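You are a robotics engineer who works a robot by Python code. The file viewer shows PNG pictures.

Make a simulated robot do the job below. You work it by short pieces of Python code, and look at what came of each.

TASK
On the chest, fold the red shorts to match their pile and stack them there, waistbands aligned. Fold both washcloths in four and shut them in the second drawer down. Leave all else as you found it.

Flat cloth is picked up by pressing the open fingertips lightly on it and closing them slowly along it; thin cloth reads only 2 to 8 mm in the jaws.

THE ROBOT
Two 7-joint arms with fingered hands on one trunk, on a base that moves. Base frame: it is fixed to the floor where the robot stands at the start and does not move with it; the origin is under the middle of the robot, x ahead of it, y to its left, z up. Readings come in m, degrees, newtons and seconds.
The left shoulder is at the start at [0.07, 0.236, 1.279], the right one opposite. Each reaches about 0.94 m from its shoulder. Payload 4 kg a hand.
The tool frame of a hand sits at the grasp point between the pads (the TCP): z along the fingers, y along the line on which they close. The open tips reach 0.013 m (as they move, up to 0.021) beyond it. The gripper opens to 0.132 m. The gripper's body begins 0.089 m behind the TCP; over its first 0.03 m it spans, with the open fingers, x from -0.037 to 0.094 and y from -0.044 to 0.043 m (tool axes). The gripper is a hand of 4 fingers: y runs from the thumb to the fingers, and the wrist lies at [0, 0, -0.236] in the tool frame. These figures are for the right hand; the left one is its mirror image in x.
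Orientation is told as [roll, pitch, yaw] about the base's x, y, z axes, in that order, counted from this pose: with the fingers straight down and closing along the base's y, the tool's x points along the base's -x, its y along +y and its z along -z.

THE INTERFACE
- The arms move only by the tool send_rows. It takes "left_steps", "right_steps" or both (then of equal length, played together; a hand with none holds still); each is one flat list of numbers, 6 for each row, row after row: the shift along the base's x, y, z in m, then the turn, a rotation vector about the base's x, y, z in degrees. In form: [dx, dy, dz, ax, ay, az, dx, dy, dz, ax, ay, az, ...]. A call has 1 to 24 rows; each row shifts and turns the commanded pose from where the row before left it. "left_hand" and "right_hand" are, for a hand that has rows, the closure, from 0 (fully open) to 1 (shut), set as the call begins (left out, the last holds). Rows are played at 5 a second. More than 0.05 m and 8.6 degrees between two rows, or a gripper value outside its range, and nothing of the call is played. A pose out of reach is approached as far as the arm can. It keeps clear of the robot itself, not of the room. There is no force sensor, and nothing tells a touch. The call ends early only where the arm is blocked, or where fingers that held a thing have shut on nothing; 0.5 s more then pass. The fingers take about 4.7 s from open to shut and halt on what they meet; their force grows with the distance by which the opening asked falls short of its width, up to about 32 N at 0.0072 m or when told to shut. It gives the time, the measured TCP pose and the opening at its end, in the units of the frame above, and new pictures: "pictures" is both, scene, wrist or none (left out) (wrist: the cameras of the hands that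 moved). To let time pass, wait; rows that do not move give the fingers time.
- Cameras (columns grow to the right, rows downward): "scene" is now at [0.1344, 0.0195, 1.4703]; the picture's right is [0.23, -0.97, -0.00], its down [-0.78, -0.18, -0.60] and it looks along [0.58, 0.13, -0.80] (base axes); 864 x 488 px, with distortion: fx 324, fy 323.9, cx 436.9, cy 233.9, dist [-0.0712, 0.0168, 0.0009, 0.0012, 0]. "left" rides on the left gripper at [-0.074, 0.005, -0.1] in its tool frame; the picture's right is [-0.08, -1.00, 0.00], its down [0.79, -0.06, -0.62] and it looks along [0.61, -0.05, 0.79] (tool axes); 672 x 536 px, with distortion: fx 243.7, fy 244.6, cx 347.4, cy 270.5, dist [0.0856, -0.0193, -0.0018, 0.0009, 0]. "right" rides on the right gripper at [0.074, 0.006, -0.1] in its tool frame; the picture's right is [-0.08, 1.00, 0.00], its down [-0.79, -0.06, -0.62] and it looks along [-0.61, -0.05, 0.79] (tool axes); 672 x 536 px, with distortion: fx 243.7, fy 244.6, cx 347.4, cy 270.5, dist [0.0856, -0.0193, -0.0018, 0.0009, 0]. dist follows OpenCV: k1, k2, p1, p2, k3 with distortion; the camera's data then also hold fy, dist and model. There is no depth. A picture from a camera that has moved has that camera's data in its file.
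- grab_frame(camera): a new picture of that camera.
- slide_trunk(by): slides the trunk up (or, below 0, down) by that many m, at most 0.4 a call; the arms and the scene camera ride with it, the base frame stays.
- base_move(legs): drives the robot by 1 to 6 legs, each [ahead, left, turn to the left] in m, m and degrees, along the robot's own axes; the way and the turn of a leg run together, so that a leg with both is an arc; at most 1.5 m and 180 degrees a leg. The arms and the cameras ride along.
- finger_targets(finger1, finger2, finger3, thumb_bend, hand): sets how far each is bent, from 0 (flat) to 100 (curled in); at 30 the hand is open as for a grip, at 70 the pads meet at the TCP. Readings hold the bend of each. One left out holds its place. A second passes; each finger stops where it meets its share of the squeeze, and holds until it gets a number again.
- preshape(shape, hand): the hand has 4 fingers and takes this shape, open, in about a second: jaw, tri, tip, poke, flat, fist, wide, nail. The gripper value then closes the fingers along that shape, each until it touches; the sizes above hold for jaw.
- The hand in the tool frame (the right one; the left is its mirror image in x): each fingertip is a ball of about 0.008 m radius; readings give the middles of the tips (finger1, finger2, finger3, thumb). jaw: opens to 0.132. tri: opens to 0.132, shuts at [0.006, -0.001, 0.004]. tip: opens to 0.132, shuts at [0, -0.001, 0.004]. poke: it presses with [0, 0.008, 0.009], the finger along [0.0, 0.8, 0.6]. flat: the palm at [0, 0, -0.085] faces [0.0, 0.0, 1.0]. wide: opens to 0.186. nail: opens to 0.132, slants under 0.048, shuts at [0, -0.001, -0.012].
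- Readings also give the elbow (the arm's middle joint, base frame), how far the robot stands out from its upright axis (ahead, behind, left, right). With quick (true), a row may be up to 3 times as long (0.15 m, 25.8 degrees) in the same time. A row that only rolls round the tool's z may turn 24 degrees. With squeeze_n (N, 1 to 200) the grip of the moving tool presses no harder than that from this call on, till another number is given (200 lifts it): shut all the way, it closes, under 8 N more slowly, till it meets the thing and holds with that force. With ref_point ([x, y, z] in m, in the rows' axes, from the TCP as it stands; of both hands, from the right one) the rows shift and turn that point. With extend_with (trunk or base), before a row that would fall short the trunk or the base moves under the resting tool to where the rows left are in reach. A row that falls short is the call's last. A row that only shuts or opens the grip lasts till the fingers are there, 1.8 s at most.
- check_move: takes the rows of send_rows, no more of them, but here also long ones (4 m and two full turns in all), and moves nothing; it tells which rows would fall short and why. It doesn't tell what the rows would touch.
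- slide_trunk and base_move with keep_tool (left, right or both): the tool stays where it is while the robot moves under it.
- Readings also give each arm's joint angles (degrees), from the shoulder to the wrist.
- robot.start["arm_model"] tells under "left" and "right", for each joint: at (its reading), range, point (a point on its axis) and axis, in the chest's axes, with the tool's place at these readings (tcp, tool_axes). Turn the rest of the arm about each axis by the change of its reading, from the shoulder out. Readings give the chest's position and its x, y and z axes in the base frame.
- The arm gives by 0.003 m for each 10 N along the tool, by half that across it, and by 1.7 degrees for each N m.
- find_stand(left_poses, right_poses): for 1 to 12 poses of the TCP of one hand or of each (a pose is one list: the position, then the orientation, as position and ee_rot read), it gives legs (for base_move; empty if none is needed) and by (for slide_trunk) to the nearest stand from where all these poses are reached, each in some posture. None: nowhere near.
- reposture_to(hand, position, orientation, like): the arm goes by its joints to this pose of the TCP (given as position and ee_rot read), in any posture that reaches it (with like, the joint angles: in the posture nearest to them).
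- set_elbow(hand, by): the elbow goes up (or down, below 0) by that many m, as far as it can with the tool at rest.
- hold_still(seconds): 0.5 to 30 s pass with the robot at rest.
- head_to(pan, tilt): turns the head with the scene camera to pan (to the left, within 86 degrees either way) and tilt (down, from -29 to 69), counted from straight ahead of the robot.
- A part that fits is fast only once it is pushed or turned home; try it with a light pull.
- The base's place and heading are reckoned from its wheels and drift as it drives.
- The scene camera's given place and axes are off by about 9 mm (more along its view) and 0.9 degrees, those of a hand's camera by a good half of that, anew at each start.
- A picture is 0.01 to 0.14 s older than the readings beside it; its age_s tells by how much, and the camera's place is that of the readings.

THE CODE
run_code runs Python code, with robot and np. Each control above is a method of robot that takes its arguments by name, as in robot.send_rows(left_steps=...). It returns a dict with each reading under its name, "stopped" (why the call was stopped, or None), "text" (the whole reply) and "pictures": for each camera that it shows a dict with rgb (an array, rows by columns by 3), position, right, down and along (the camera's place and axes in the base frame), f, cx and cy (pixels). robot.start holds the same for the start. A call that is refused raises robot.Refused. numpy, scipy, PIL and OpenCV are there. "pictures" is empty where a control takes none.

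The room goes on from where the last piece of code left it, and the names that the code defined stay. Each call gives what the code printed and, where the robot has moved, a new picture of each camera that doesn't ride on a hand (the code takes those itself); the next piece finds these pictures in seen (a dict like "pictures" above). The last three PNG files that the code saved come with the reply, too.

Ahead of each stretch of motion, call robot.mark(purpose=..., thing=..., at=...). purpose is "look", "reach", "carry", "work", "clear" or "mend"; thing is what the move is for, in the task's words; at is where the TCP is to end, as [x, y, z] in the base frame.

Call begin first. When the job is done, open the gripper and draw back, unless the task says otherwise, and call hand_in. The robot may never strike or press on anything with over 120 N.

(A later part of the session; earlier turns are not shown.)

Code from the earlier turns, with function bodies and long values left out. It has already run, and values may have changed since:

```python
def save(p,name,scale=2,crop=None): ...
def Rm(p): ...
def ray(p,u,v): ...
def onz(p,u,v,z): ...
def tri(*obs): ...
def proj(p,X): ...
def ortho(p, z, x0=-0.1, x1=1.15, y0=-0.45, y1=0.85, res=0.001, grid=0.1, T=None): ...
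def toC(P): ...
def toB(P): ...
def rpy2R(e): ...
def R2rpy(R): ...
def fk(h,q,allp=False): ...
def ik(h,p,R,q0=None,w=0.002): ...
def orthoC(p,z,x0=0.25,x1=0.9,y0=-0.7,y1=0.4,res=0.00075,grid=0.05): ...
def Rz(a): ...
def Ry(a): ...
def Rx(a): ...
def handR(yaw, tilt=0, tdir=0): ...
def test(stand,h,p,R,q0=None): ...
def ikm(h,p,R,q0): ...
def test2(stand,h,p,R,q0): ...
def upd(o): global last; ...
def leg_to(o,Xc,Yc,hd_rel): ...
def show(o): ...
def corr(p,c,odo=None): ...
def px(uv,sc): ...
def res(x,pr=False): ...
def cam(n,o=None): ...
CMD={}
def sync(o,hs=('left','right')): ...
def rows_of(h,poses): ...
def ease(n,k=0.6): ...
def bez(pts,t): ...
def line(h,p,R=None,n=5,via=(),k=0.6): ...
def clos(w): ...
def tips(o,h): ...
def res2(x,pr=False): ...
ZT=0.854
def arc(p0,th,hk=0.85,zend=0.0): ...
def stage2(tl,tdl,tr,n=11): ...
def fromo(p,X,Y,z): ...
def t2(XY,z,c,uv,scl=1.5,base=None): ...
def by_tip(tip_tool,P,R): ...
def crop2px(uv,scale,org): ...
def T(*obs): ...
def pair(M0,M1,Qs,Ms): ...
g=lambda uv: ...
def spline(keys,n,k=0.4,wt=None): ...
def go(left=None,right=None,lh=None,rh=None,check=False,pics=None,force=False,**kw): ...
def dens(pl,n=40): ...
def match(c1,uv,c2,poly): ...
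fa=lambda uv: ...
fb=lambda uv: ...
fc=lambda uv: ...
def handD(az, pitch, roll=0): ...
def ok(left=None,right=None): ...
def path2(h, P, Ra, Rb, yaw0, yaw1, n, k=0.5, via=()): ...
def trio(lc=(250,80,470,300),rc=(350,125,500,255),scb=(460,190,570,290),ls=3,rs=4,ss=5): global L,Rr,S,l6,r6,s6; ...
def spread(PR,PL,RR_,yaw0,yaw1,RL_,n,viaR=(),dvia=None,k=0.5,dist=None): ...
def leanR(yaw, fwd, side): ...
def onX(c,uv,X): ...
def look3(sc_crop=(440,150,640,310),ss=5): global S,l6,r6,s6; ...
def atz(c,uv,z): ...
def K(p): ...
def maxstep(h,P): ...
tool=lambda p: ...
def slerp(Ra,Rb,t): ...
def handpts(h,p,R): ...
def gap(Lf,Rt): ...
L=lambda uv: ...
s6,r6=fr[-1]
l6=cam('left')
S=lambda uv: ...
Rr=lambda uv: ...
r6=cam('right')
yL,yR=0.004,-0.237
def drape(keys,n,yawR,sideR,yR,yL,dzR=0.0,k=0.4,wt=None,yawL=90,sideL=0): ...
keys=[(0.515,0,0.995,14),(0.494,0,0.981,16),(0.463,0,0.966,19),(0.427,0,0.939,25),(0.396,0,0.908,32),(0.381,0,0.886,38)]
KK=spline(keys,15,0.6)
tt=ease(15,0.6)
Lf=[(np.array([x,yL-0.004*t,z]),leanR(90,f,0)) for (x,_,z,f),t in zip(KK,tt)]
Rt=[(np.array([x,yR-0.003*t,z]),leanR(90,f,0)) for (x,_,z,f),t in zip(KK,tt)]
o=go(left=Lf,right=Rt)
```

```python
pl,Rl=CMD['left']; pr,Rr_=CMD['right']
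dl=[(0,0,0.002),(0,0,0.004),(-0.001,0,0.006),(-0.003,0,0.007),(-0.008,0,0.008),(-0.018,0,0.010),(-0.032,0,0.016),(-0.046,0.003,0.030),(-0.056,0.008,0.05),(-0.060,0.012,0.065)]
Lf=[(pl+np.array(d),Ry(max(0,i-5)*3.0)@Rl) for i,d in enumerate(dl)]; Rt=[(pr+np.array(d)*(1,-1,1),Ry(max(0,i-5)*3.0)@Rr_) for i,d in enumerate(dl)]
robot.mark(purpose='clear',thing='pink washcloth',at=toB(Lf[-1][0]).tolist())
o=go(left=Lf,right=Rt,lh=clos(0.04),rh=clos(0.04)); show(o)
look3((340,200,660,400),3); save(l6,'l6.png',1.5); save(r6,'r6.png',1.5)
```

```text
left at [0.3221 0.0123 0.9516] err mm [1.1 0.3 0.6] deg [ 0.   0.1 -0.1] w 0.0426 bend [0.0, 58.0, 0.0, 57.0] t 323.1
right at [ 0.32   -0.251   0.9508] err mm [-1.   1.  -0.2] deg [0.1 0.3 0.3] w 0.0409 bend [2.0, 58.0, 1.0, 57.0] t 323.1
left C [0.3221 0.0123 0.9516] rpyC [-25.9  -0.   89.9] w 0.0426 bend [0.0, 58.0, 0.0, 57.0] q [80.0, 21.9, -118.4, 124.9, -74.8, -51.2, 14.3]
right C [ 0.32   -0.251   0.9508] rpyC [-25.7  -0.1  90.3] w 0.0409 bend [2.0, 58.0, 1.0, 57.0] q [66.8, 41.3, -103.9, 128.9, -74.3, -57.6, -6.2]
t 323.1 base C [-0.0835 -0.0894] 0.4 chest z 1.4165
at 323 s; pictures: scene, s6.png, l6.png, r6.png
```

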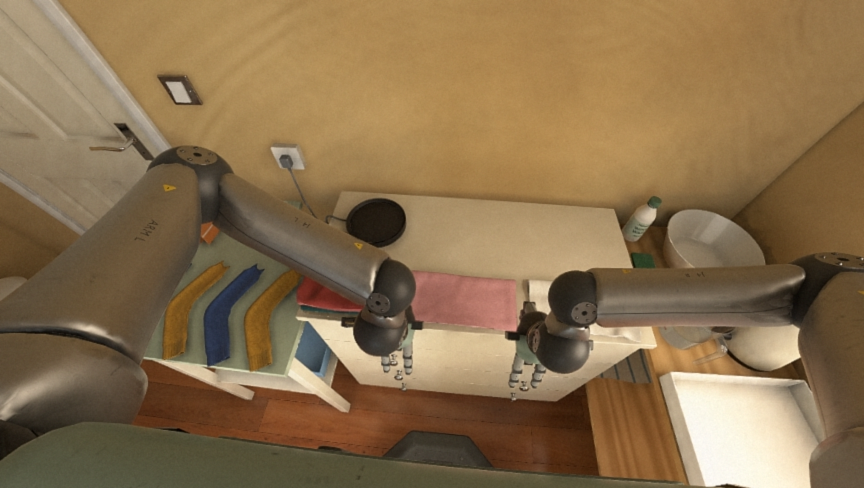

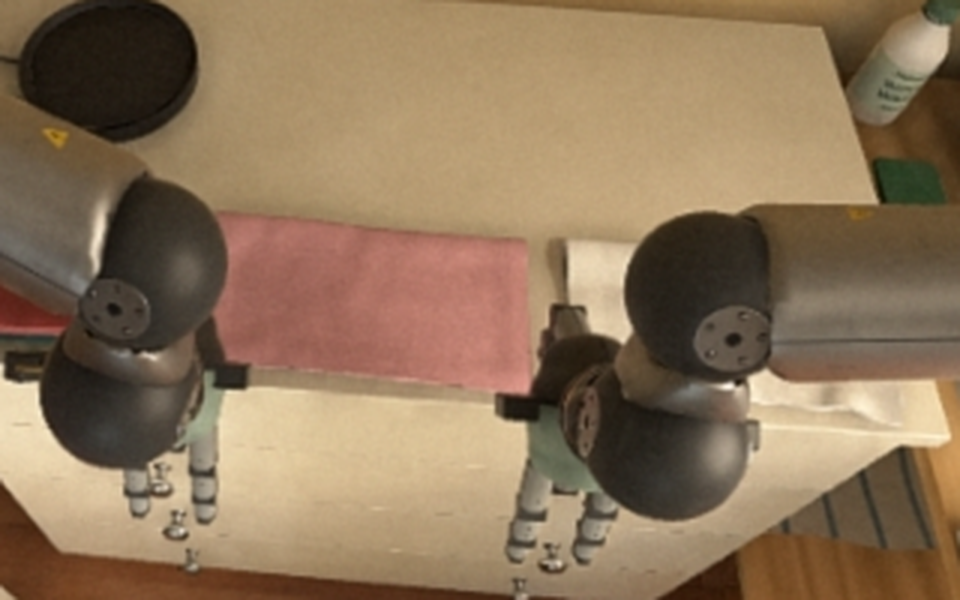

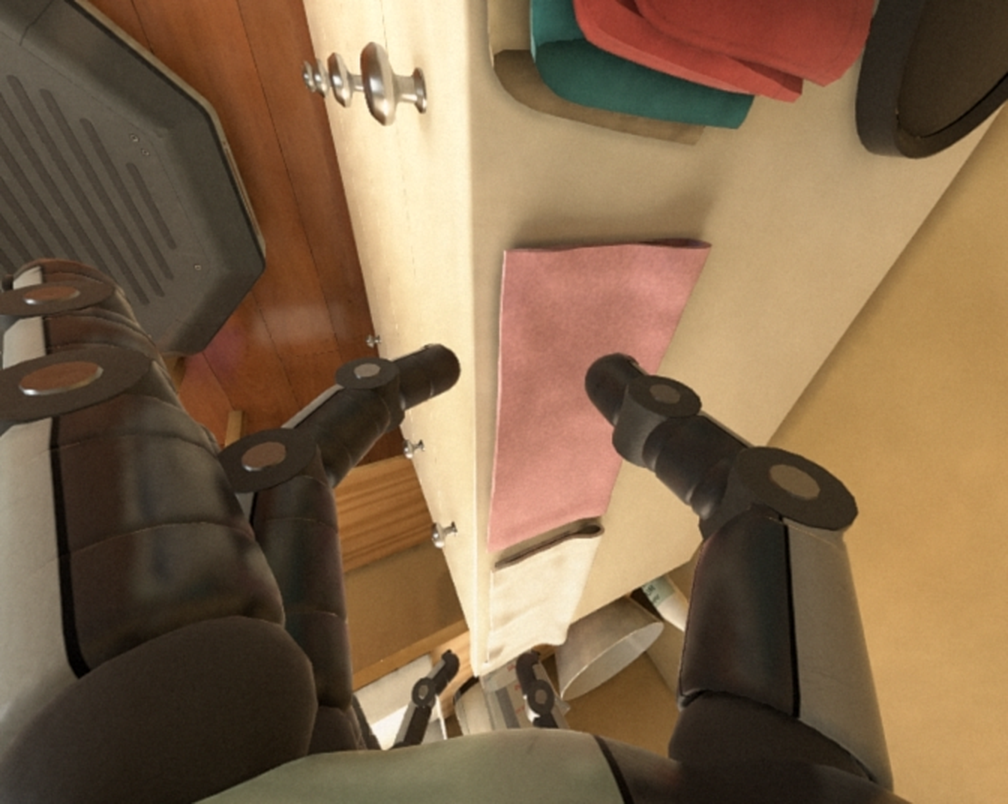

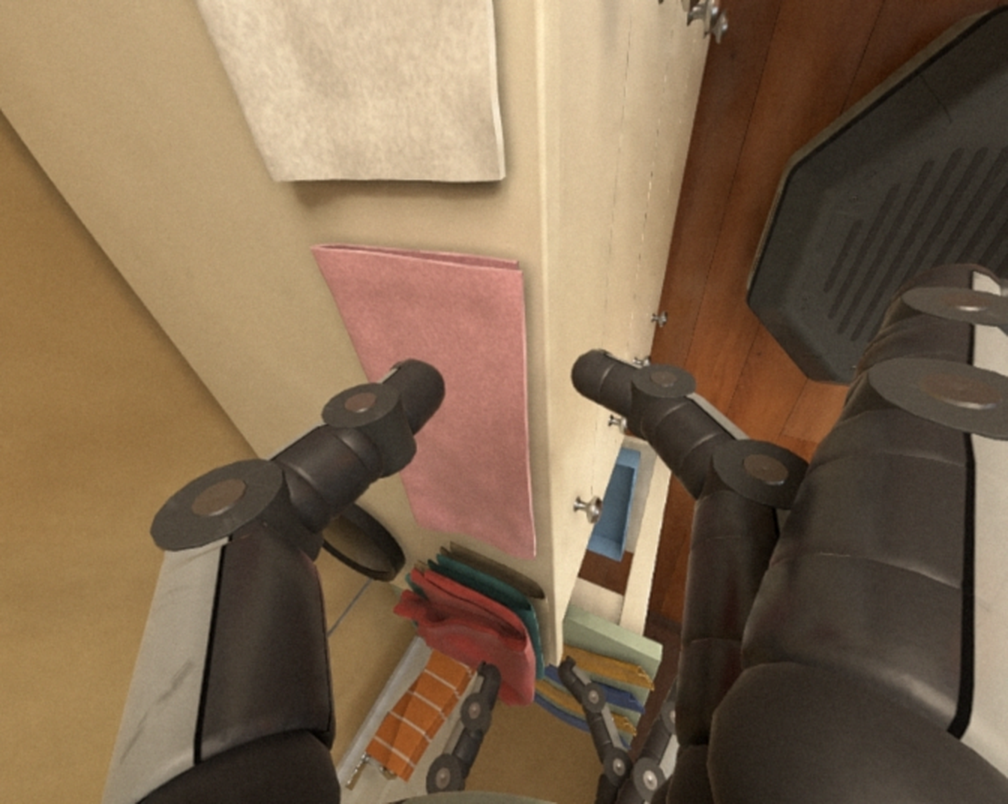

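```python
save(l6,'l7.png',10,(195,20,295,95)); save(r6,'r7.png',10,(370,225,450,355))
pinkL,pinkR=l6,r6
print('pink',[atz(l6,g(q),ZT+0.007) for q in [(503,250),(711,244)]],[atz(r6,g(q),ZT+0.007) for q in [(521,268),(311,247)]])
ql=last['left_joint angles']; qr=last['right_joint angles']
for st in [(-0.22,-0.11,0,1.15),(-0.20,-0.11,0,1.15),(-0.20,-0.11,0,1.10)]:
    print(st); q=ql
    for X in (0.28,0.35,0.2,0.06):
        print(' knob',X,test2(st,'left',[X,0.07,0.567],handD(0,15,180),[10,20,-20,90,0,0,0]), test2(st,'left',[X,0.07,0.567],handD(0,15,0),[10,20,-20,90,0,0,0]))
    print(' pink',test2(st,'left',[0.43,-0.12,0.865],handR(180,4,-90),ql))
    print(' white',test2(st,'right',[0.435,-0.433,0.865],handR(0,4,90),qr))
    print(' layL',test2(st,'left',[0.23,0.05,0.51],handR(180,35,-90),ql))
    print(' layR',test2(st,'right',[0.23,-0.33,0.51],handR(0,35,90),qr))
```

```text
pink [array([0.354, 0.028, 0.861]), array([0.504, 0.022, 0.861])] [array([ 0.359, -0.257,  0.861]), array([ 0.511, -0.257,  0.861])]
(-0.22, -0.11, 0, 1.15)
 knob 0.28 q[-15.  14. -33.  83.  33.   6. 108.] e0.0000 a0.0 elbow[-0.22  0.19  0.81] q[-10.  20. -45.  81.  43.   2. -64.] e0.0000 a0.0 elbow[-0.19  0.22  0.82]
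 knob 0.35 q[ -6.  11. -30.  75.  28.   5. 109.] e0.0000 a0.0 elbow[-0.16  0.18  0.81] q[  0.  19. -48.  72.  41.  -2. -59.] e0.0000 a0.0 elbow[-0.13  0.21  0.81]
 knob 0.2 q[-24.  18. -38.  88.  41.   9. 110.] e0.0000 a0.0 elbow[-0.26  0.22  0.83] q[-20.  21. -45.  87.  47.   7. -66.] e0.0000 a0.0 elbow[-0.25  0.23  0.83]
 knob 0.06 q[-37.  21. -45.  90.  53.  20. 113.] e0.0000 a0.0 elbow[-0.33  0.23  0.87] q[-36.  22. -47.  90.  55.  19. -66.] e0.0000 a0.0 elbow[-0.33  0.24  0.87]
 pink q[ 105.   -7. -126.   50.  -66.   38.   61.] e0.0000 a0.0 elbow[0.18 0.06 1.22]
 white q[ 108.   30. -128.   61.  -70.   31.   32.] e0.0000 a0.0 elbow[ 0.15 -0.5   1.23]
 layL q[ 38.  42. -77.  72. -44.   7.  15.] e0.0000 a0.0 elbow[0.02 0.33 0.94]
 layR q[ 39.  46. -78.  69. -45.  13.  12.] e0.0000 a0.0 elbow[ 0.02 -0.57  0.95]
(-0.2, -0.11, 0, 1.15)
 knob 0.28 q[-18.  15. -34.  84.  35.   7. 109.] e0.0000 a0.0 elbow[-0.21  0.2   0.82] q[-13.  20. -44.  83.  44.   3. -65.] e0.0000 a0.0 elbow[-0.19  0.23  0.82]
 knob 0.35 q[ -9.  12. -31.  77.  29.   5. 108.] e0.0000 a0.0 elbow[-0.16  0.18  0.81] q[ -3.  19. -46.  75.  41.  -1. -61.] e0.0000 a0.0 elbow[-0.13  0.22  0.81]
 knob 0.2 q[-25.  19. -39.  89.  43.  10. 110.] e0.0000 a0.0 elbow[-0.25  0.22  0.84] q[-23.  22. -45.  88.  48.   8. -67.] e0.0000 a0.0 elbow[-0.24  0.23  0.84]
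 knob 0.06 q[-39.  21. -45.  90.  54.  22. 114.] e0.0000 a0.0 elbow[-0.32  0.23  0.88] q[-38.  22. -47.  89.  56.  21. -66.] e0.0000 a0.0 elbow[-0.32  0.23  0.88]
 pink q[ 107.   -3. -122.   59.  -65.   33.   65.] e0.0000 a0.0 elbow[0.2  0.08 1.24]
 white q[ 110.   34. -127.   69.  -70.   28.   35.] e0.0000 a0.0 elbow[ 0.16 -0.52  1.24]
 layL q[ 35.  44. -75.  76. -43.   5.  16.] e0.0000 a0.0 elbow[0.03 0.34 0.93]
 layR q[ 36.  48. -76.  73. -44.  11.  12.] e0.0000 a0.0 elbow[ 0.02 -0.58  0.95]
(-0.2, -0.11, 0, 1.1)
 knob 0.28 q[-19.  20. -37.  96.  38.  -1. 107.] e0.0000 a0.0 elbow[-0.22  0.23  0.78] q[-15.  24. -44.  95.  44.  -4. -69.] e0.0000 a0.0 elbow[-0.2   0.25  0.78]
 knob 0.35 q[-11.  16. -32.  89.  31.  -3. 106.] e0.0000 a0.0 elbow[-0.17  0.2   0.76] q[ -5.  23. -45.  88.  41.  -7. -65.] e0.0000 a0.0 elbow[-0.14  0.24  0.77]
 knob 0.2 q[-27.  25. -43. 100.  47.   3. 108.] e0.0000 a0.0 elbow[-0.26  0.25  0.8 ] q[-25.  26. -46. 100.  50.   2. -71.] e0.0000 a0.0 elbow[-0.25  0.26  0.8 ]
 knob 0.06 q[-41.  27. -49. 102.  58.  17. 109.] e0.0000 a0.0 elbow[-0.33  0.26  0.84] q[-40.  28. -50. 101.  59.  16. -70.] e0.0000 a0.0 elbow[-0.32  0.26  0.84]
 pink q[ 113.   -4. -125.   60.  -65.   40.   66.] e0.0000 a0.0 elbow[0.19 0.08 1.22]
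 white q[ 117.   32. -131.   69.  -71.   33.   35.] e0.0000 a0.0 elbow[ 0.15 -0.51  1.22]
 layL q[ 39.  49. -77.  87. -44.   4.  22.] e0.0000 a0.0 elbow[0.03 0.37 0.91]
 layR q[ 40.  54. -78.  84. -45.  10.  18.] e0.0000 a0.0 elbow[ 0.02 -0.61  0.93]
at 323 s; pictures: l7.png, r7.png
```

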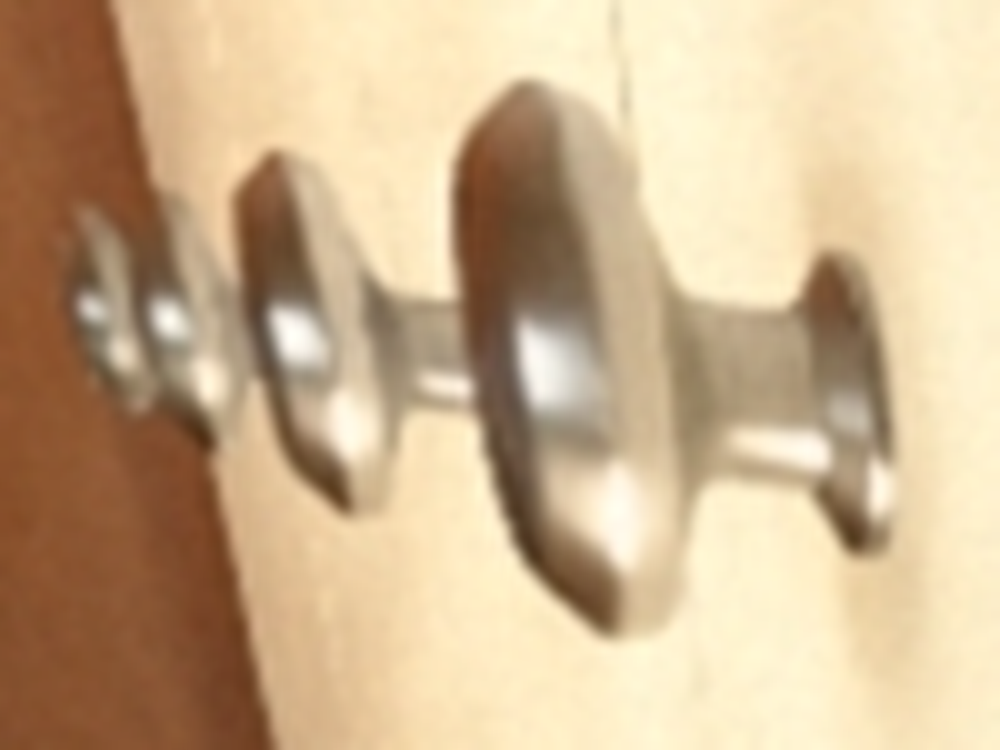

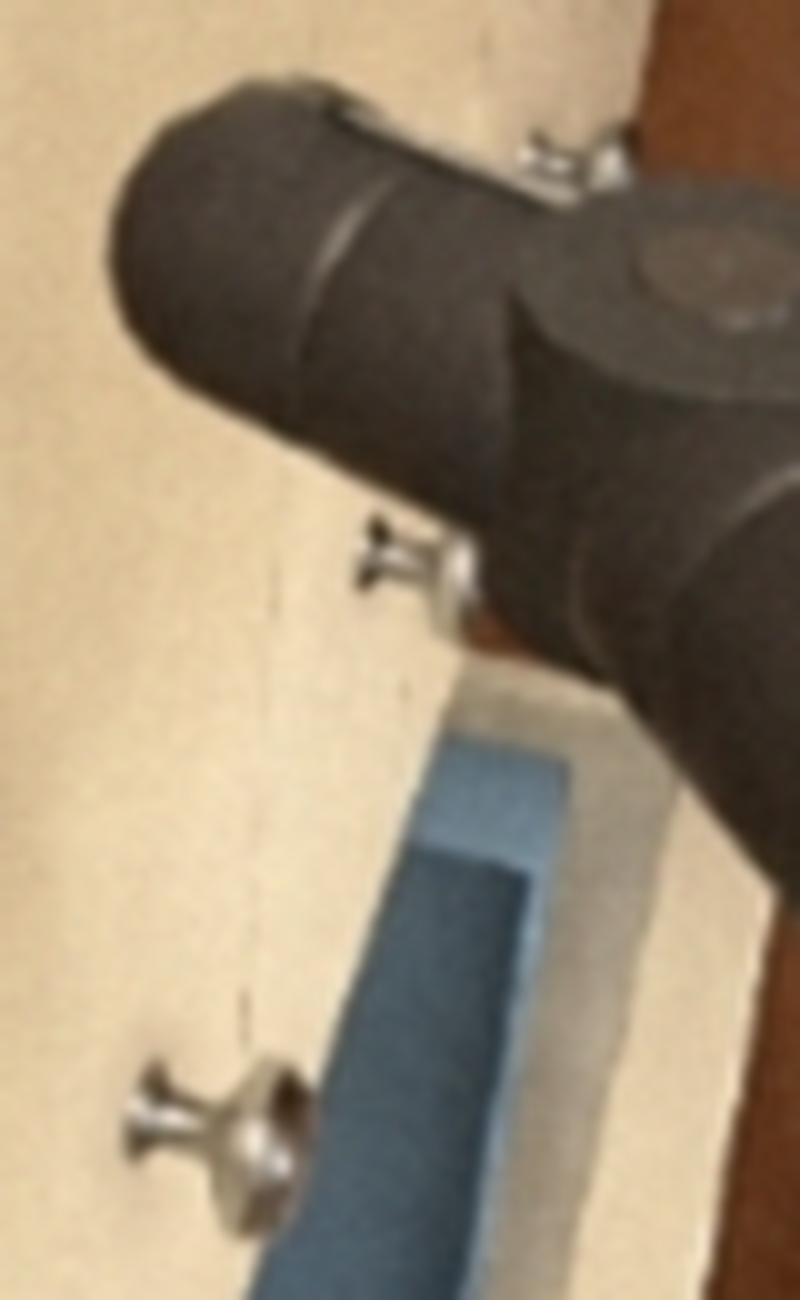

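```python
L=lambda uv:crop2px(uv,10,(195,20)); Rr=lambda uv:crop2px(uv,10,(370,225))
h,e=T((l6,L((572,360))),(r6,Rr((258,1148)))); print('head1',h,e)
b,e=T((l6,L((865,402))),(r6,Rr((142,1110)))); print('base1',b,e)
print([atz(l6,L(q),h[2]) for q in [(530,78),(620,638),(480,380),(680,385),(750,315),(760,455),(835,250),(875,553)]])
print('head2',T((l6,L((315,332))),(r6,Rr((462,572)))))
print([atz(l6,L(q),0.567) for q in [(280,150),(352,517),(250,340)]])
```

```text
head1 [0.3332 0.0839 0.7405] [0.0087, 0.0087]
base1 [0.3576 0.0838 0.7404] [0.0075, 0.0075]
[array([0.324, 0.101, 0.74 ]), array([0.325, 0.066, 0.74 ]), array([0.316, 0.082, 0.74 ]), array([0.333, 0.084, 0.74 ]), array([0.34 , 0.089, 0.74 ]), array([0.34, 0.08, 0.74]), array([0.348, 0.094, 0.74 ]), array([0.35 , 0.074, 0.74 ])]
head2 (array([0.3342, 0.0845, 0.5611]), [0.0112, 0.0112])
[array([0.322, 0.102, 0.567]), array([0.323, 0.067, 0.567]), array([0.314, 0.083, 0.567])]
at 323 s; pictures: none, as the robot has not moved
```

```python
robot.mark(purpose='reach',thing='knob of the second drawer',at=toB([0.345,0.08,0.567]).tolist())
o=upd(robot.base_move(legs=[leg_to(last,-0.20,-0.10,0.0)])); sync(o); show(o)
o=upd(robot.slide_trunk(by=-0.22)); sync(o); show(o)
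look3((200,200,700,488),2)
```

```text
left C [ 0.2035 -0.0017  0.9517] rpyC [-25.9  -0.1  89.3] w 0.0426 bend [0.0, 58.0, 0.0, 57.0] q [79.9, 21.7, -118.4, 124.7, -75.0, -51.1, 14.4]
right C [ 0.1986 -0.2646  0.9512] rpyC [-25.8  -0.1  89.7] w 0.0409 bend [1.0, 58.0, 1.0, 57.0] q [66.8, 41.5, -104.0, 128.8, -73.9, -57.6, -6.7]
t 324.9 base C [-0.2057 -0.0993] -0.4 chest z 1.4168
left C [ 0.2036 -0.0016  0.7324] rpyC [-25.9  -0.1  89.3] w 0.0426 bend [0.0, 58.0, 0.0, 57.0] q [80.0, 21.7, -118.4, 124.7, -75.0, -51.1, 14.6]
right C [ 0.1988 -0.2647  0.7316] rpyC [-25.8  -0.1  89.7] w 0.0409 bend [1.0, 58.0, 1.0, 57.0] q [66.9, 41.6, -104.0, 128.9, -73.9, -57.6, -6.7]
t 328.1 base C [-0.2054 -0.0993] -0.4 chest z 1.1975
at 328 s; pictures: scene, l6.png, r6.png, s6.png
```

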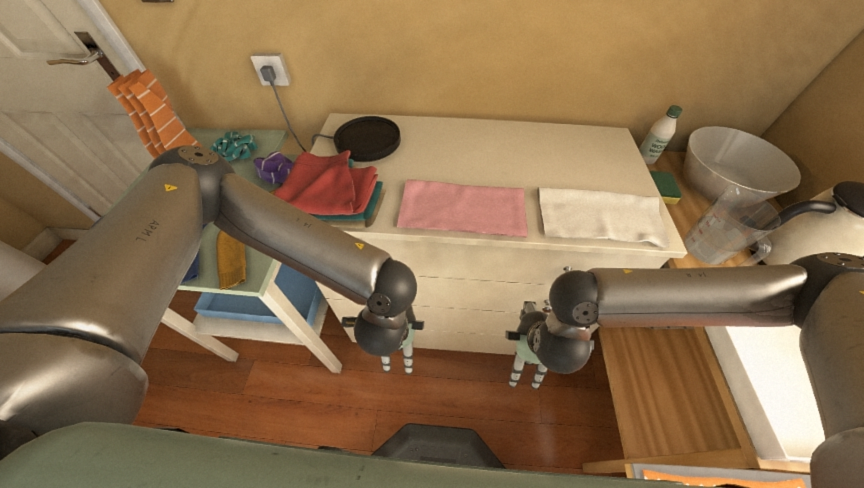

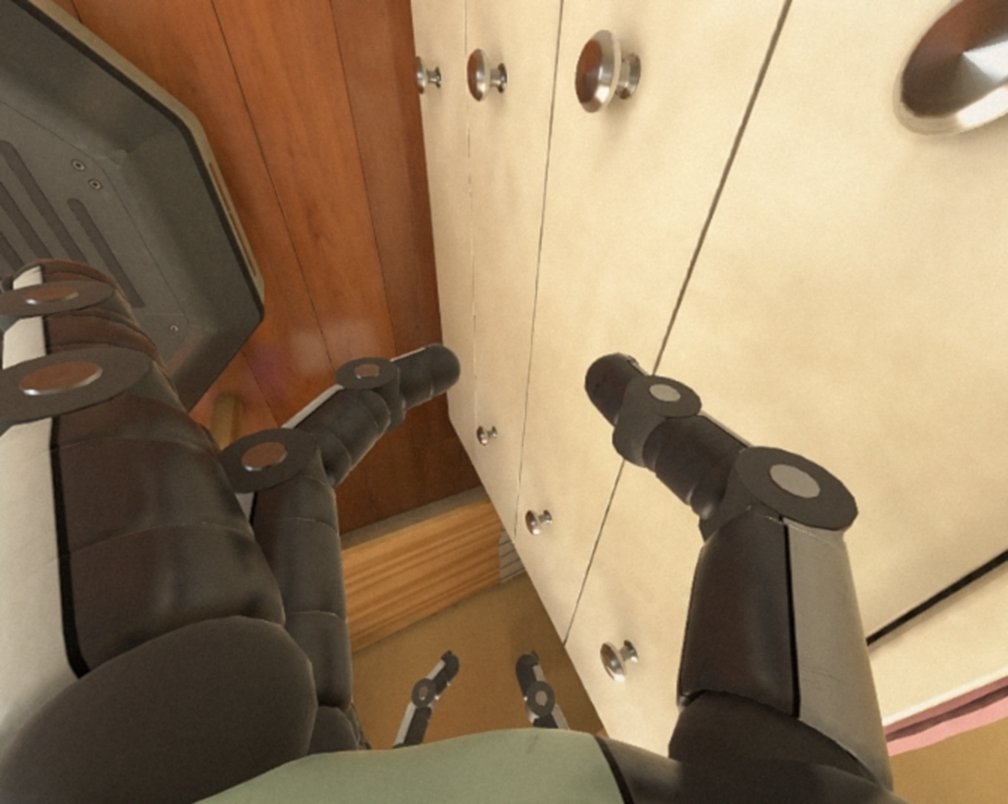

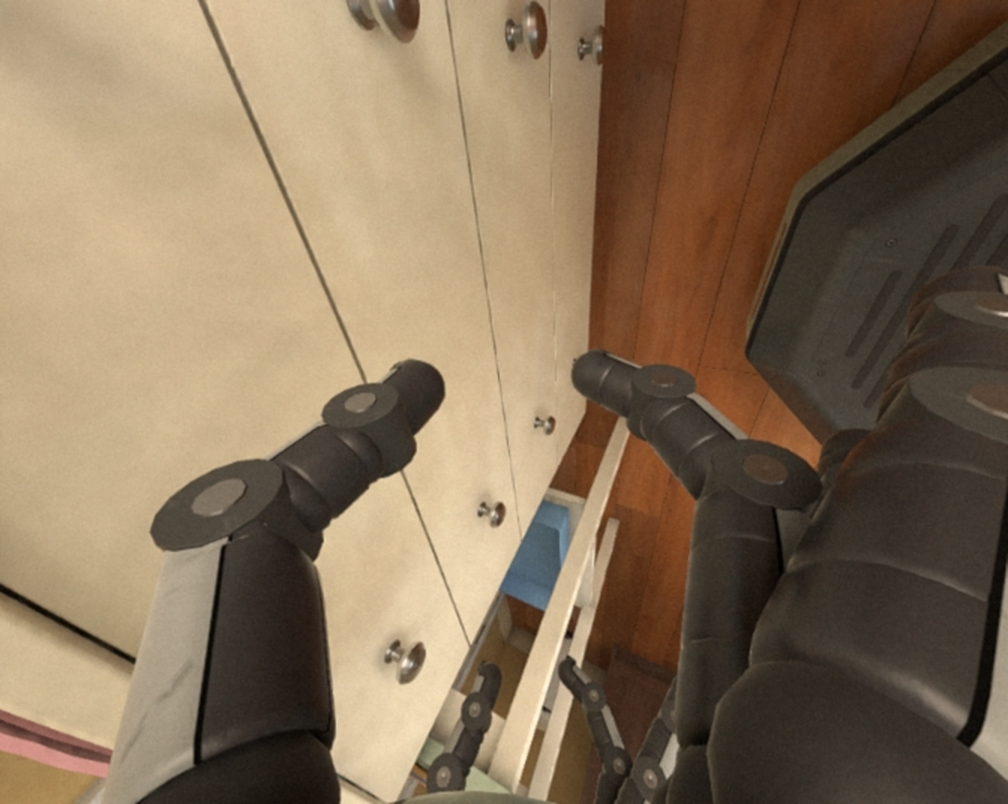

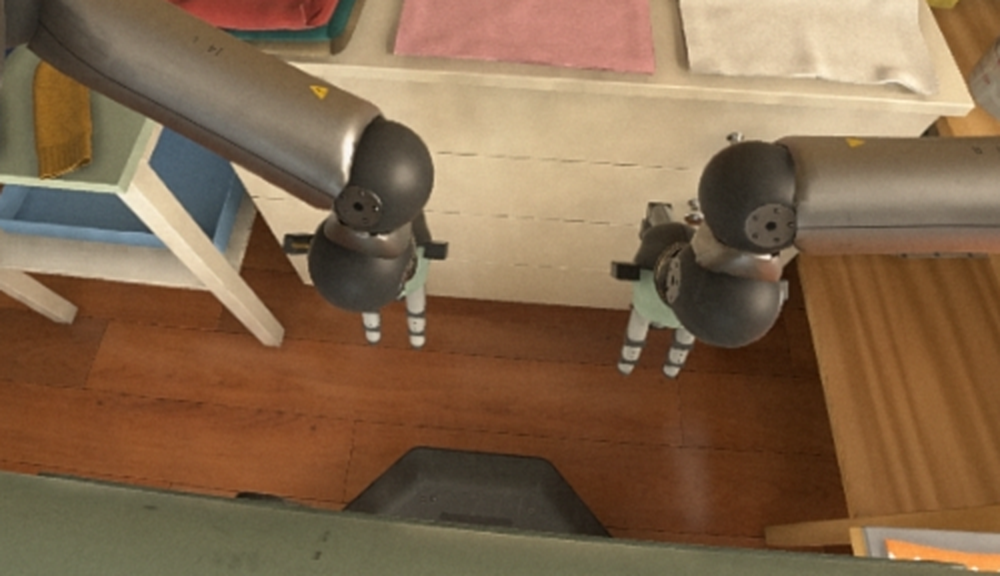

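```python
print('head2',T((l6,g((598,71))),(r6,g((496,514)))),'base2',T((l6,g((630,76))),(r6,g((482,510)))))
print('head2 LL',T((l6,g((598,71))),(pinkL,L((315,332)))))
print('right knob2',T((l6,g((533,521))),(r6,g((397,8)))))
print('head1',T((l6,g((985,55))),(r6,g((411,663)))))
for X in (0.36,):
    print([onX(l6,g(q),X) for q in [(790,0),(680,295),(567,640),(562,0),(535,350),(515,540),(870,640)]])
    print([onX(r6,g(q),X) for q in [(202,0),(350,345),(470,645),(447,0),(490,350),(521,537)]])
print(atz(s6,(685,255),ZT),atz(s6,(540,243),ZT))
for z in (0.5,0.6,0.7): print(z,atz(s6,(597,327),z),atz(s6,(625,462),z))
print(T((s6,(597,327)),(l6,g((500,503)))))
```

```text
head2 (array([0.339 , 0.0858, 0.5641]), [0.0074, 0.0074]) base2 (array([0.361 , 0.0852, 0.5663]), [0.0064, 0.0064])
head2 LL (array([0.3212, 0.0851, 0.577 ]), [0.0, 0.0])
right knob2 (array([ 0.3346, -0.376 ,  0.5666]), [0.0044, 0.0044])
head1 (array([0.3388, 0.0843, 0.7463]), [0.0031, 0.0031])
[array([0.36 , 0.107, 0.655]), array([ 0.36 , -0.02 ,  0.654]), array([ 0.36 , -0.57 ,  0.658]), array([0.36 , 0.127, 0.459]), array([ 0.36 , -0.157,  0.473]), array([ 0.36 , -0.578,  0.47 ]), array([ 0.36 , -0.134,  0.83 ])]
[array([ 0.36 , -0.372,  0.664]), array([ 0.36 , -0.22 ,  0.666]), array([0.36 , 0.272, 0.668]), array([ 0.36 , -0.39 ,  0.484]), array([ 0.36 , -0.127,  0.5  ]), array([0.36 , 0.256, 0.493])]
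[ 0.336 -0.59   0.854] [ 0.342 -0.283  0.854]
0.5 [ 0.316 -0.538  0.5  ] [-0.018 -0.539  0.5  ]
0.6 [ 0.273 -0.49   0.6  ] [-0.024 -0.491  0.6  ]
0.7 [ 0.23  -0.441  0.7  ] [-0.03  -0.442  0.7  ]
(array([ 0.3766, -0.6067,  0.3597]), [0.0001, 0.0001])
at 328 s; pictures: none, as the robot has not moved
```

```python
Rk=handD(0,15,0)
Lf=line('left',np.array([0.285,0.085,0.580]),Rk,n=18,via=[np.array([0.22,0.06,0.63])],k=0.5)
Rt=path2('right',np.array([0.43,-0.43,0.965]),CMD['right'][1],handR(0,8,20),90,0,18,via=[np.array([0.24,-0.32,0.86]),np.array([0.27,-0.40,1.0])])
print(ok(Lf,Rt),maxstep('left',Lf),maxstep('right',Rt))
for p,R in Rt[::2]:
    hp=handpts('right',p,R); bad=hp[(hp[:,0]>0.30)]; print(p.round(3), bad[:,2].min().round(3) if len(bad) else None)
```

```text
every row is in reach [0.014 7.149] [0.029 6.561]
[ 0.203 -0.27   0.744] None
[ 0.213 -0.285  0.777] None
[ 0.227 -0.306  0.819] None
[ 0.245 -0.33   0.866] None
[ 0.27  -0.357  0.91 ] None
[ 0.301 -0.382  0.944] 0.944
[ 0.339 -0.403  0.964] 0.964
[ 0.379 -0.418  0.97 ] 0.97
[ 0.415 -0.427  0.968] 0.968
at 328 s; pictures: scene
```

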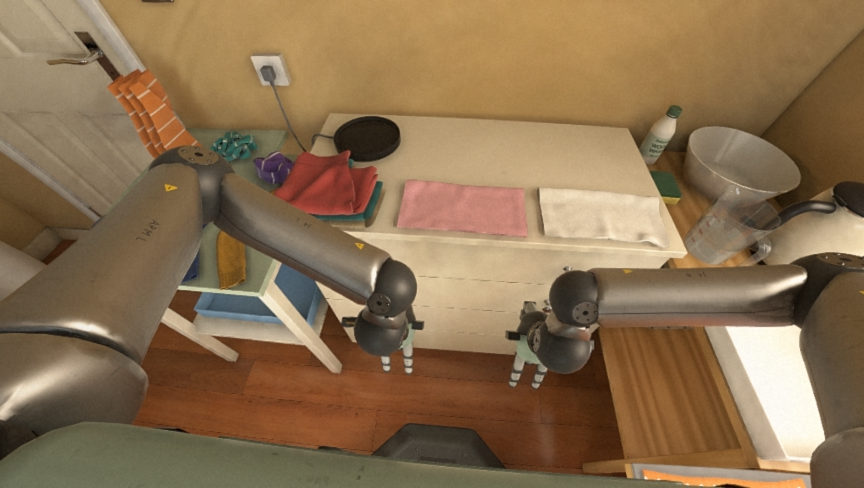

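```python
s_top=s6
o=go(left=Lf,right=Rt,lh=clos(0.055),rh=clos(0.055)); show(o)
lk0=l6
look3((200,150,700,440),2)
```

```text
left at [0.2852 0.0845 0.5787] err mm [ 0.2 -0.5 -1.3] deg [ 0.3  0.1 -0.1] w 0.055 bend [0.0, 54.0, 0.0, 53.0] t 332.8
right at [ 0.431  -0.4296  0.9641] err mm [ 1.   0.4 -0.9] deg [ 0.2  0.1 -0.1] w 0.0546 bend [1.0, 54.0, 1.0, 53.0] t 332.8
left C [0.2852 0.0845 0.5787] rpyC [ -1.3  74.9 178.6] w 0.055 bend [0.0, 54.0, 0.0, 53.0] q [17.3, 25.7, -102.1, 64.2, 74.0, -24.5, -32.1]
right C [ 0.431  -0.4296  0.9641] rpyC [ 3.  -7.4 -0.3] w 0.0546 bend [1.0, 54.0, 1.0, 53.0] q [114.1, 42.3, -117.0, 80.2, -74.6, 16.9, 37.2]
t 332.8 base C [-0.2054 -0.0993] -0.4 chest z 1.197
at 333 s; pictures: scene, l6.png, r6.png, s6.png
```

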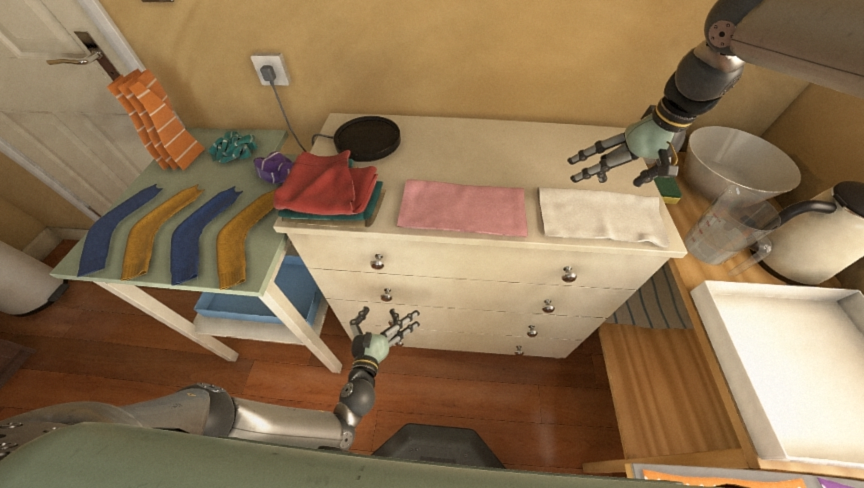

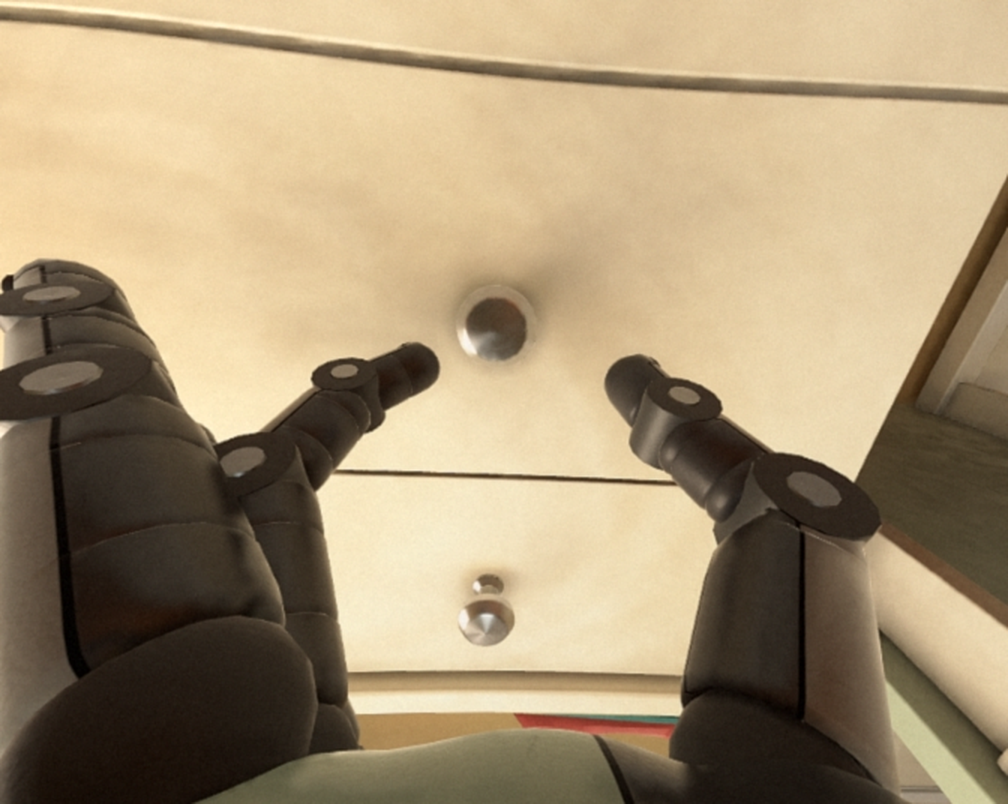

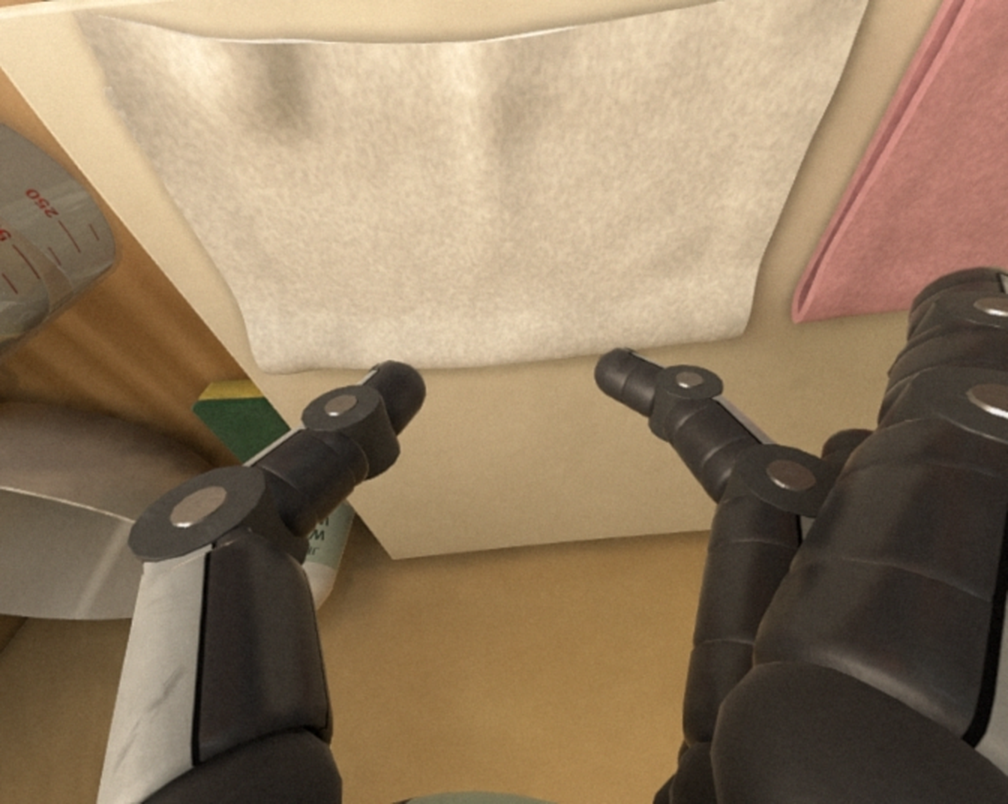

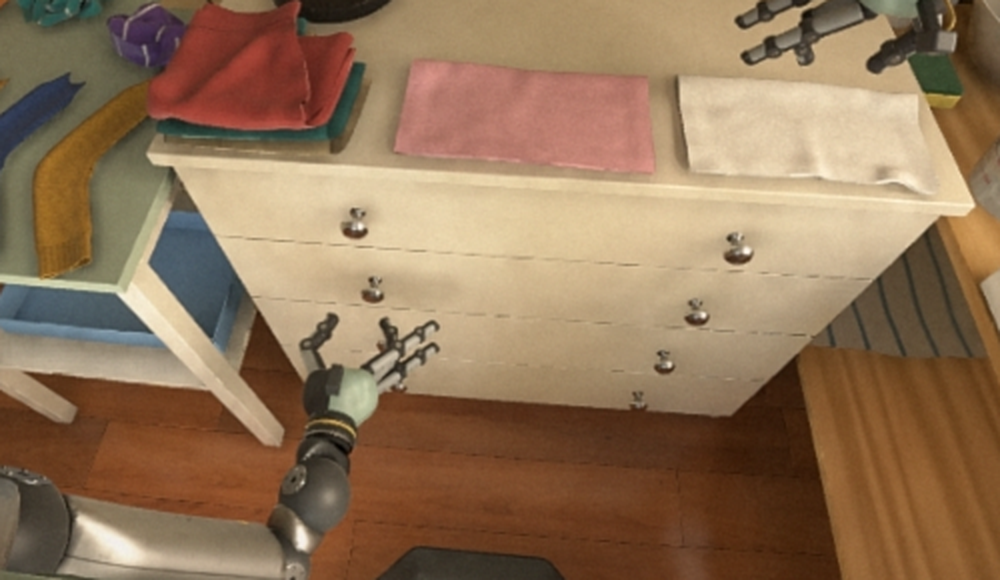

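```python
print(T((l6,g((496,324))),(s6,S((373,291)))), T((l6,g((496,324))),(lk0,g((599,71)))), T((s6,S((374,279))),(lk0,g((630,76)))))
print('knob1 head',T((l6,g((486,620))),(s6,S((355,225)))),'base',T((l6,g((488,584))),(s6,S((357,212)))))
o1,d1=ray(l6,*g((457,324))); o2,d2=ray(l6,*g((536,324))); ang=np.arccos(d1@d2); print('dist for 0.035',0.035/ang, toC(o1+(d1+d2)/2*0.035/ang))
Pk=np.array([0.343,0.083,0.568])
print(robot.check_move(left_steps=rows_of('left',[(Pk,Rk)]+[(Pk-[d,0,0],Rk) for d in (0.05,0.1,0.15,0.2,0.25,0.30)]))['text'])
```

```text
(array([0.3344, 0.075 , 0.5703]), [0.0017, 0.0017]) (array([0.3269, 0.0797, 0.569 ]), [0.006, 0.006]) (array([0.3664, 0.0851, 0.5473]), [0.0017, 0.0017])
knob1 head (array([0.3306, 0.0754, 0.7498]), [0.0001, 0.0001]) base (array([0.3521, 0.0763, 0.7455]), [0.0013, 0.0013])
dist for 0.035 0.16833283436440474 [0.3337 0.0738 0.5698]
every row is in reach
left fingertips at the last pose, as now bent (base frame): [[0.032, 0.003, 0.548], [0.002, 0.067, 0.566], [0.041, 0.011, 0.592], [-0.048, 0.119, 0.566]]
at 333 s; pictures: scene
```

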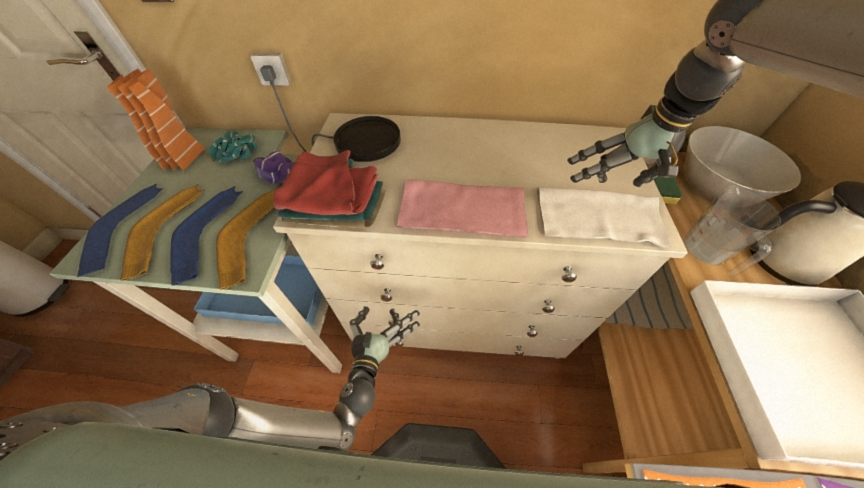

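```python
Rk=handD(0,12,0); Pk=np.array([0.339,0.074,0.5715])
print(robot.check_move(left_steps=rows_of('left',[(Pk,Rk)]+[(Pk-[d,0,0],Rk) for d in (0.05,0.1,0.15,0.2,0.25,0.30)]))['text'][:150])
robot.mark(purpose='reach',thing='knob of the second drawer',at=toB(Pk).tolist())
o=go(left=line('left',Pk,Rk,n=6,via=[np.array([0.305,0.074,0.574])]),lh=clos(0.05)); print(tips(o,'left').round(3))
l6=cam('left'); s6=cam('scene'); save(l6,'l6.png',3,(220,160,470,330)); save(s6,'s6.png',8,(345,270,445,350))
```

```text
every row is in reach
left fingertips at the last pose, as now bent (base frame): [[0.036, -0.006, 0.551], [0.006, 0.058, 0.57], [0.043, 0.0, 0.596], 
left at [0.3394 0.0736 0.5708] err mm [ 0.4 -0.4 -0.7] deg [0.3 0.1 0.2] w 0.0498 bend [3.0, 55.0, 2.0, 55.0] t 334.4
[[ 0.326 -0.025  0.549]
 [ 0.345  0.041  0.57 ]
 [ 0.335 -0.027  0.595]
 [ 0.342  0.109  0.57 ]]
at 334 s; pictures: scene, l6.png, s6.png
```

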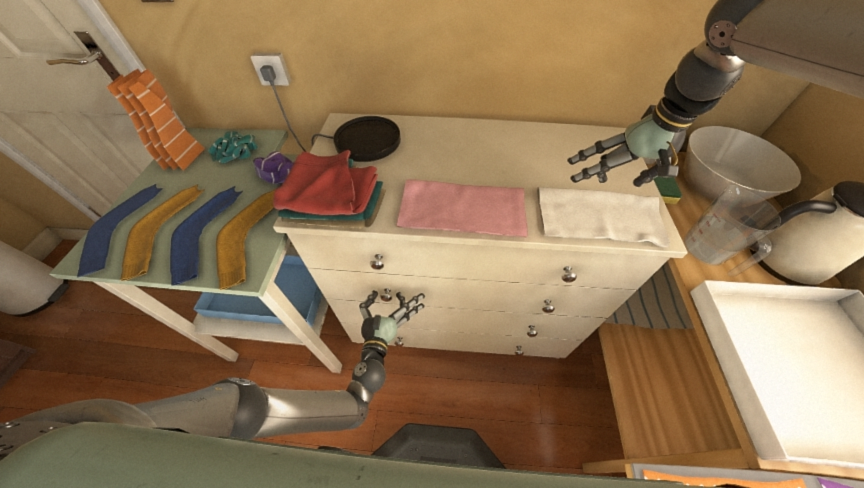

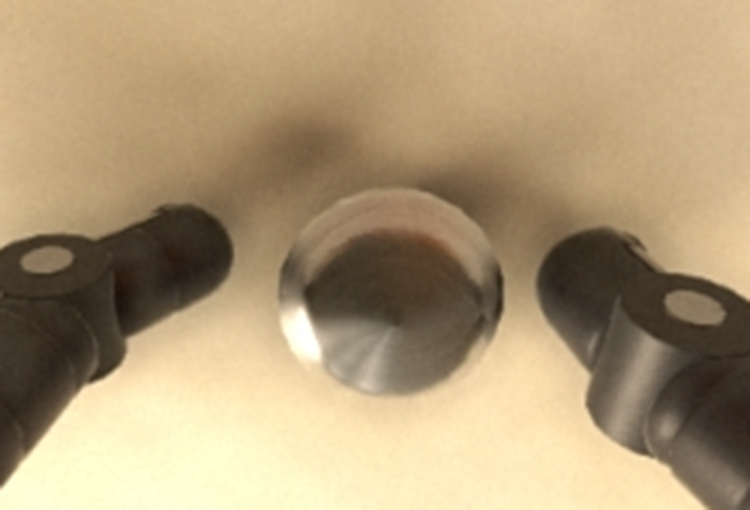

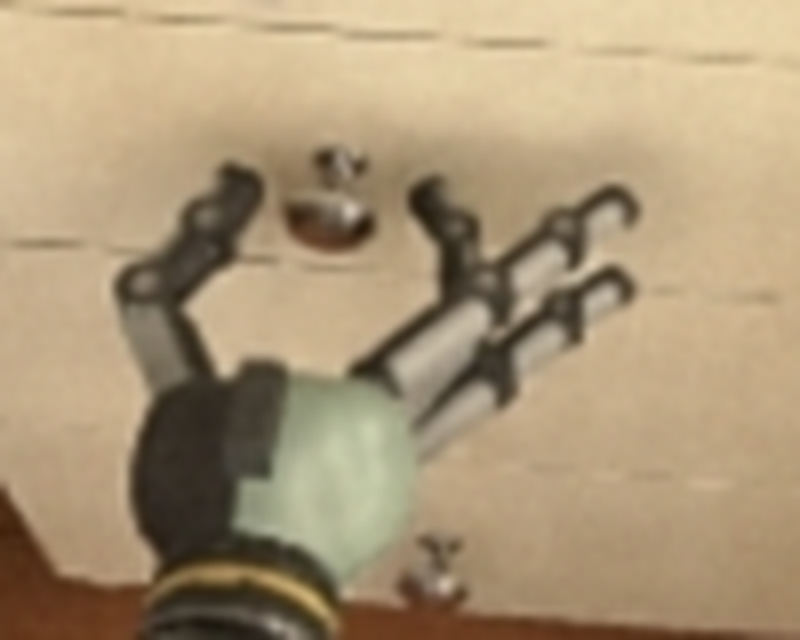

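```python
o=go(left=line('left',Pk,n=9),lh=1.0,squeeze_n=20); show(o); print(tips(o,'left').round(3))
l6=cam('left'); s6=cam('scene'); save(l6,'l6.png',3,(220,160,470,330)); save(s6,'s6.png',8,(345,270,445,350))
```

```text
left at [0.3424 0.0749 0.5704] err mm [ 3.4  0.9 -1.1] deg [0.3 0.1 0.4] w 0.0248 bend [19.0, 65.0, 17.0, 62.0] t 337.5
left C [0.3424 0.0749 0.5704] rpyC [ -1.6  77.9 178.8] w 0.0248 bend [19.0, 65.0, 17.0, 62.0] q [19.2, 18.3, -97.8, 49.4, 68.4, -20.8, -25.4]
right C [ 0.4313 -0.4297  0.964 ] rpyC [ 3.  -7.4 -0.3] w 0.0546 bend [1.0, 54.0, 1.0, 53.0] q [114.1, 42.4, -117.0, 80.4, -74.7, 16.9, 37.3]
t 337.5 base C [-0.2054 -0.0993] -0.4 chest z 1.197
[[ 0.34  -0.009  0.547]
 [ 0.346  0.058  0.57 ]
 [ 0.349 -0.011  0.592]
 [ 0.344  0.096  0.57 ]]
at 338 s; pictures: scene, l6.png, s6.png
```

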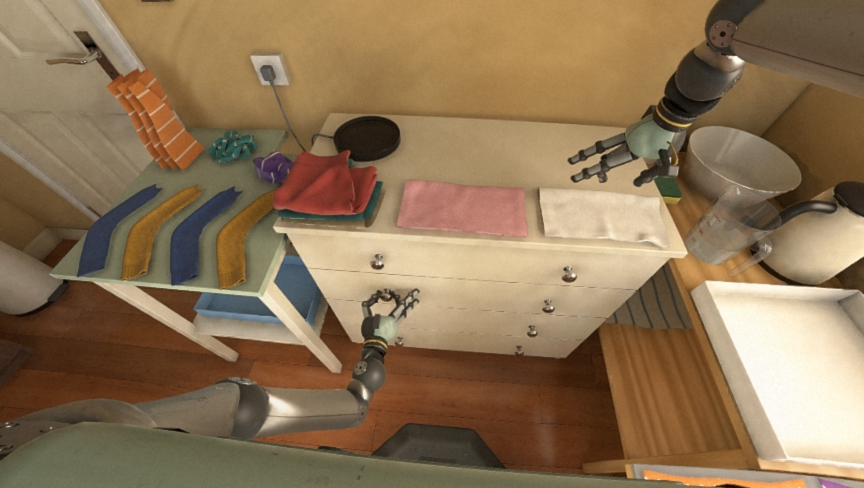

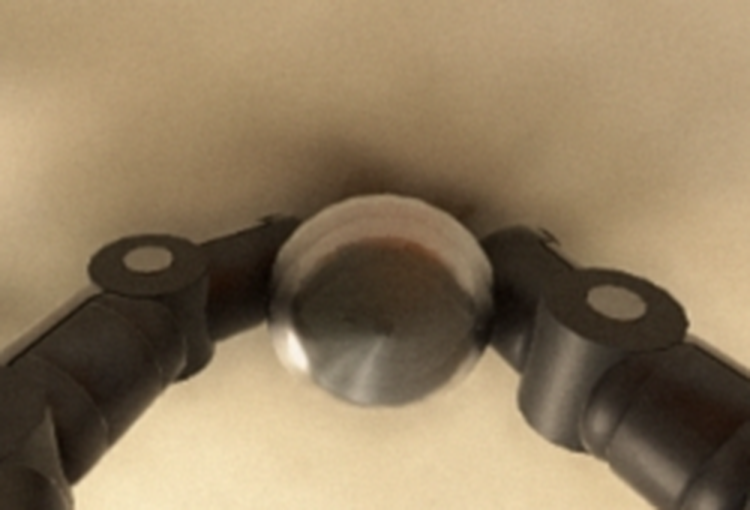

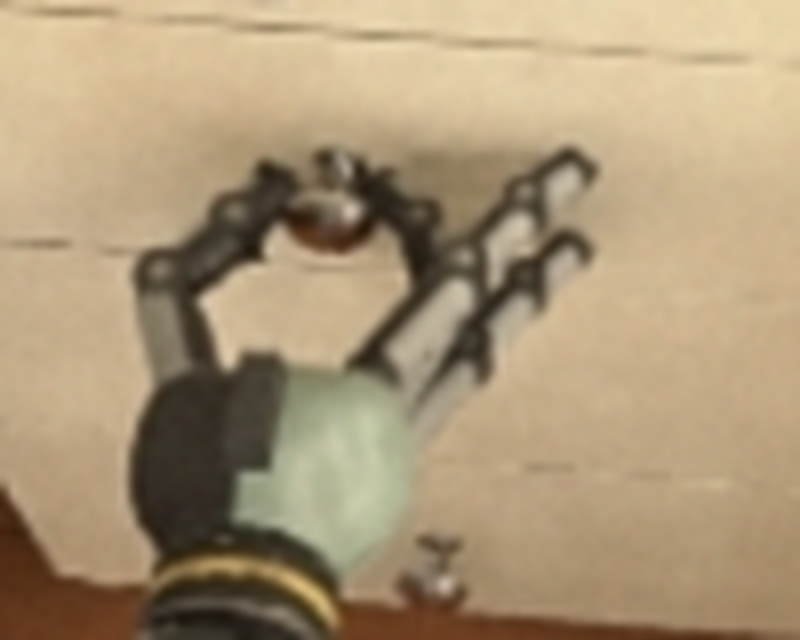

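```python
a,b=atz(s6,S((0,0))*0+(274.5,226),ZT),atz(s6,(686,255),ZT); ang=np.degrees(np.arctan2(a[0]-b[0],a[1]-b[1])); print(a,b,ang)
ax=np.array([np.cos(np.radians(-ang*0.7)),np.sin(np.radians(-ang*0.7)),0])
robot.mark(purpose='work',thing='second drawer: pull it open',at=toB(Pk-0.24*ax).tolist())
o=go(left=line('left',Pk-0.22*ax,n=14,k=0.8)); show(o)
s6=cam('scene'); save(s6,'s6.png',2,(200,200,700,488))
```

```text
[0.34  0.293 0.854] [ 0.336 -0.591  0.854] 0.25925515150138617
left at [0.1219 0.0746 0.5713] err mm [ 2.9 -0.1 -0.2] deg [ 0.1 -0.   0.3] w 0.0237 bend [19.0, 66.0, 17.0, 62.0] t 340.7
left C [0.1219 0.0746 0.5713] rpyC [ -0.6  78.  179.7] w 0.0237 bend [19.0, 66.0, 17.0, 62.0] q [-14.6, 21.1, -71.4, 67.1, 75.1, 8.7, -46.7]
right C [ 0.431  -0.4298  0.9641] rpyC [ 3.  -7.4 -0.3] w 0.0546 bend [1.0, 54.0, 1.0, 53.0] q [114.0, 42.2, -117.1, 80.1, -74.6, 17.0, 37.1]
t 340.7 base C [-0.2054 -0.0993] -0.4 chest z 1.1969
at 341 s; pictures: scene, s6.png
```

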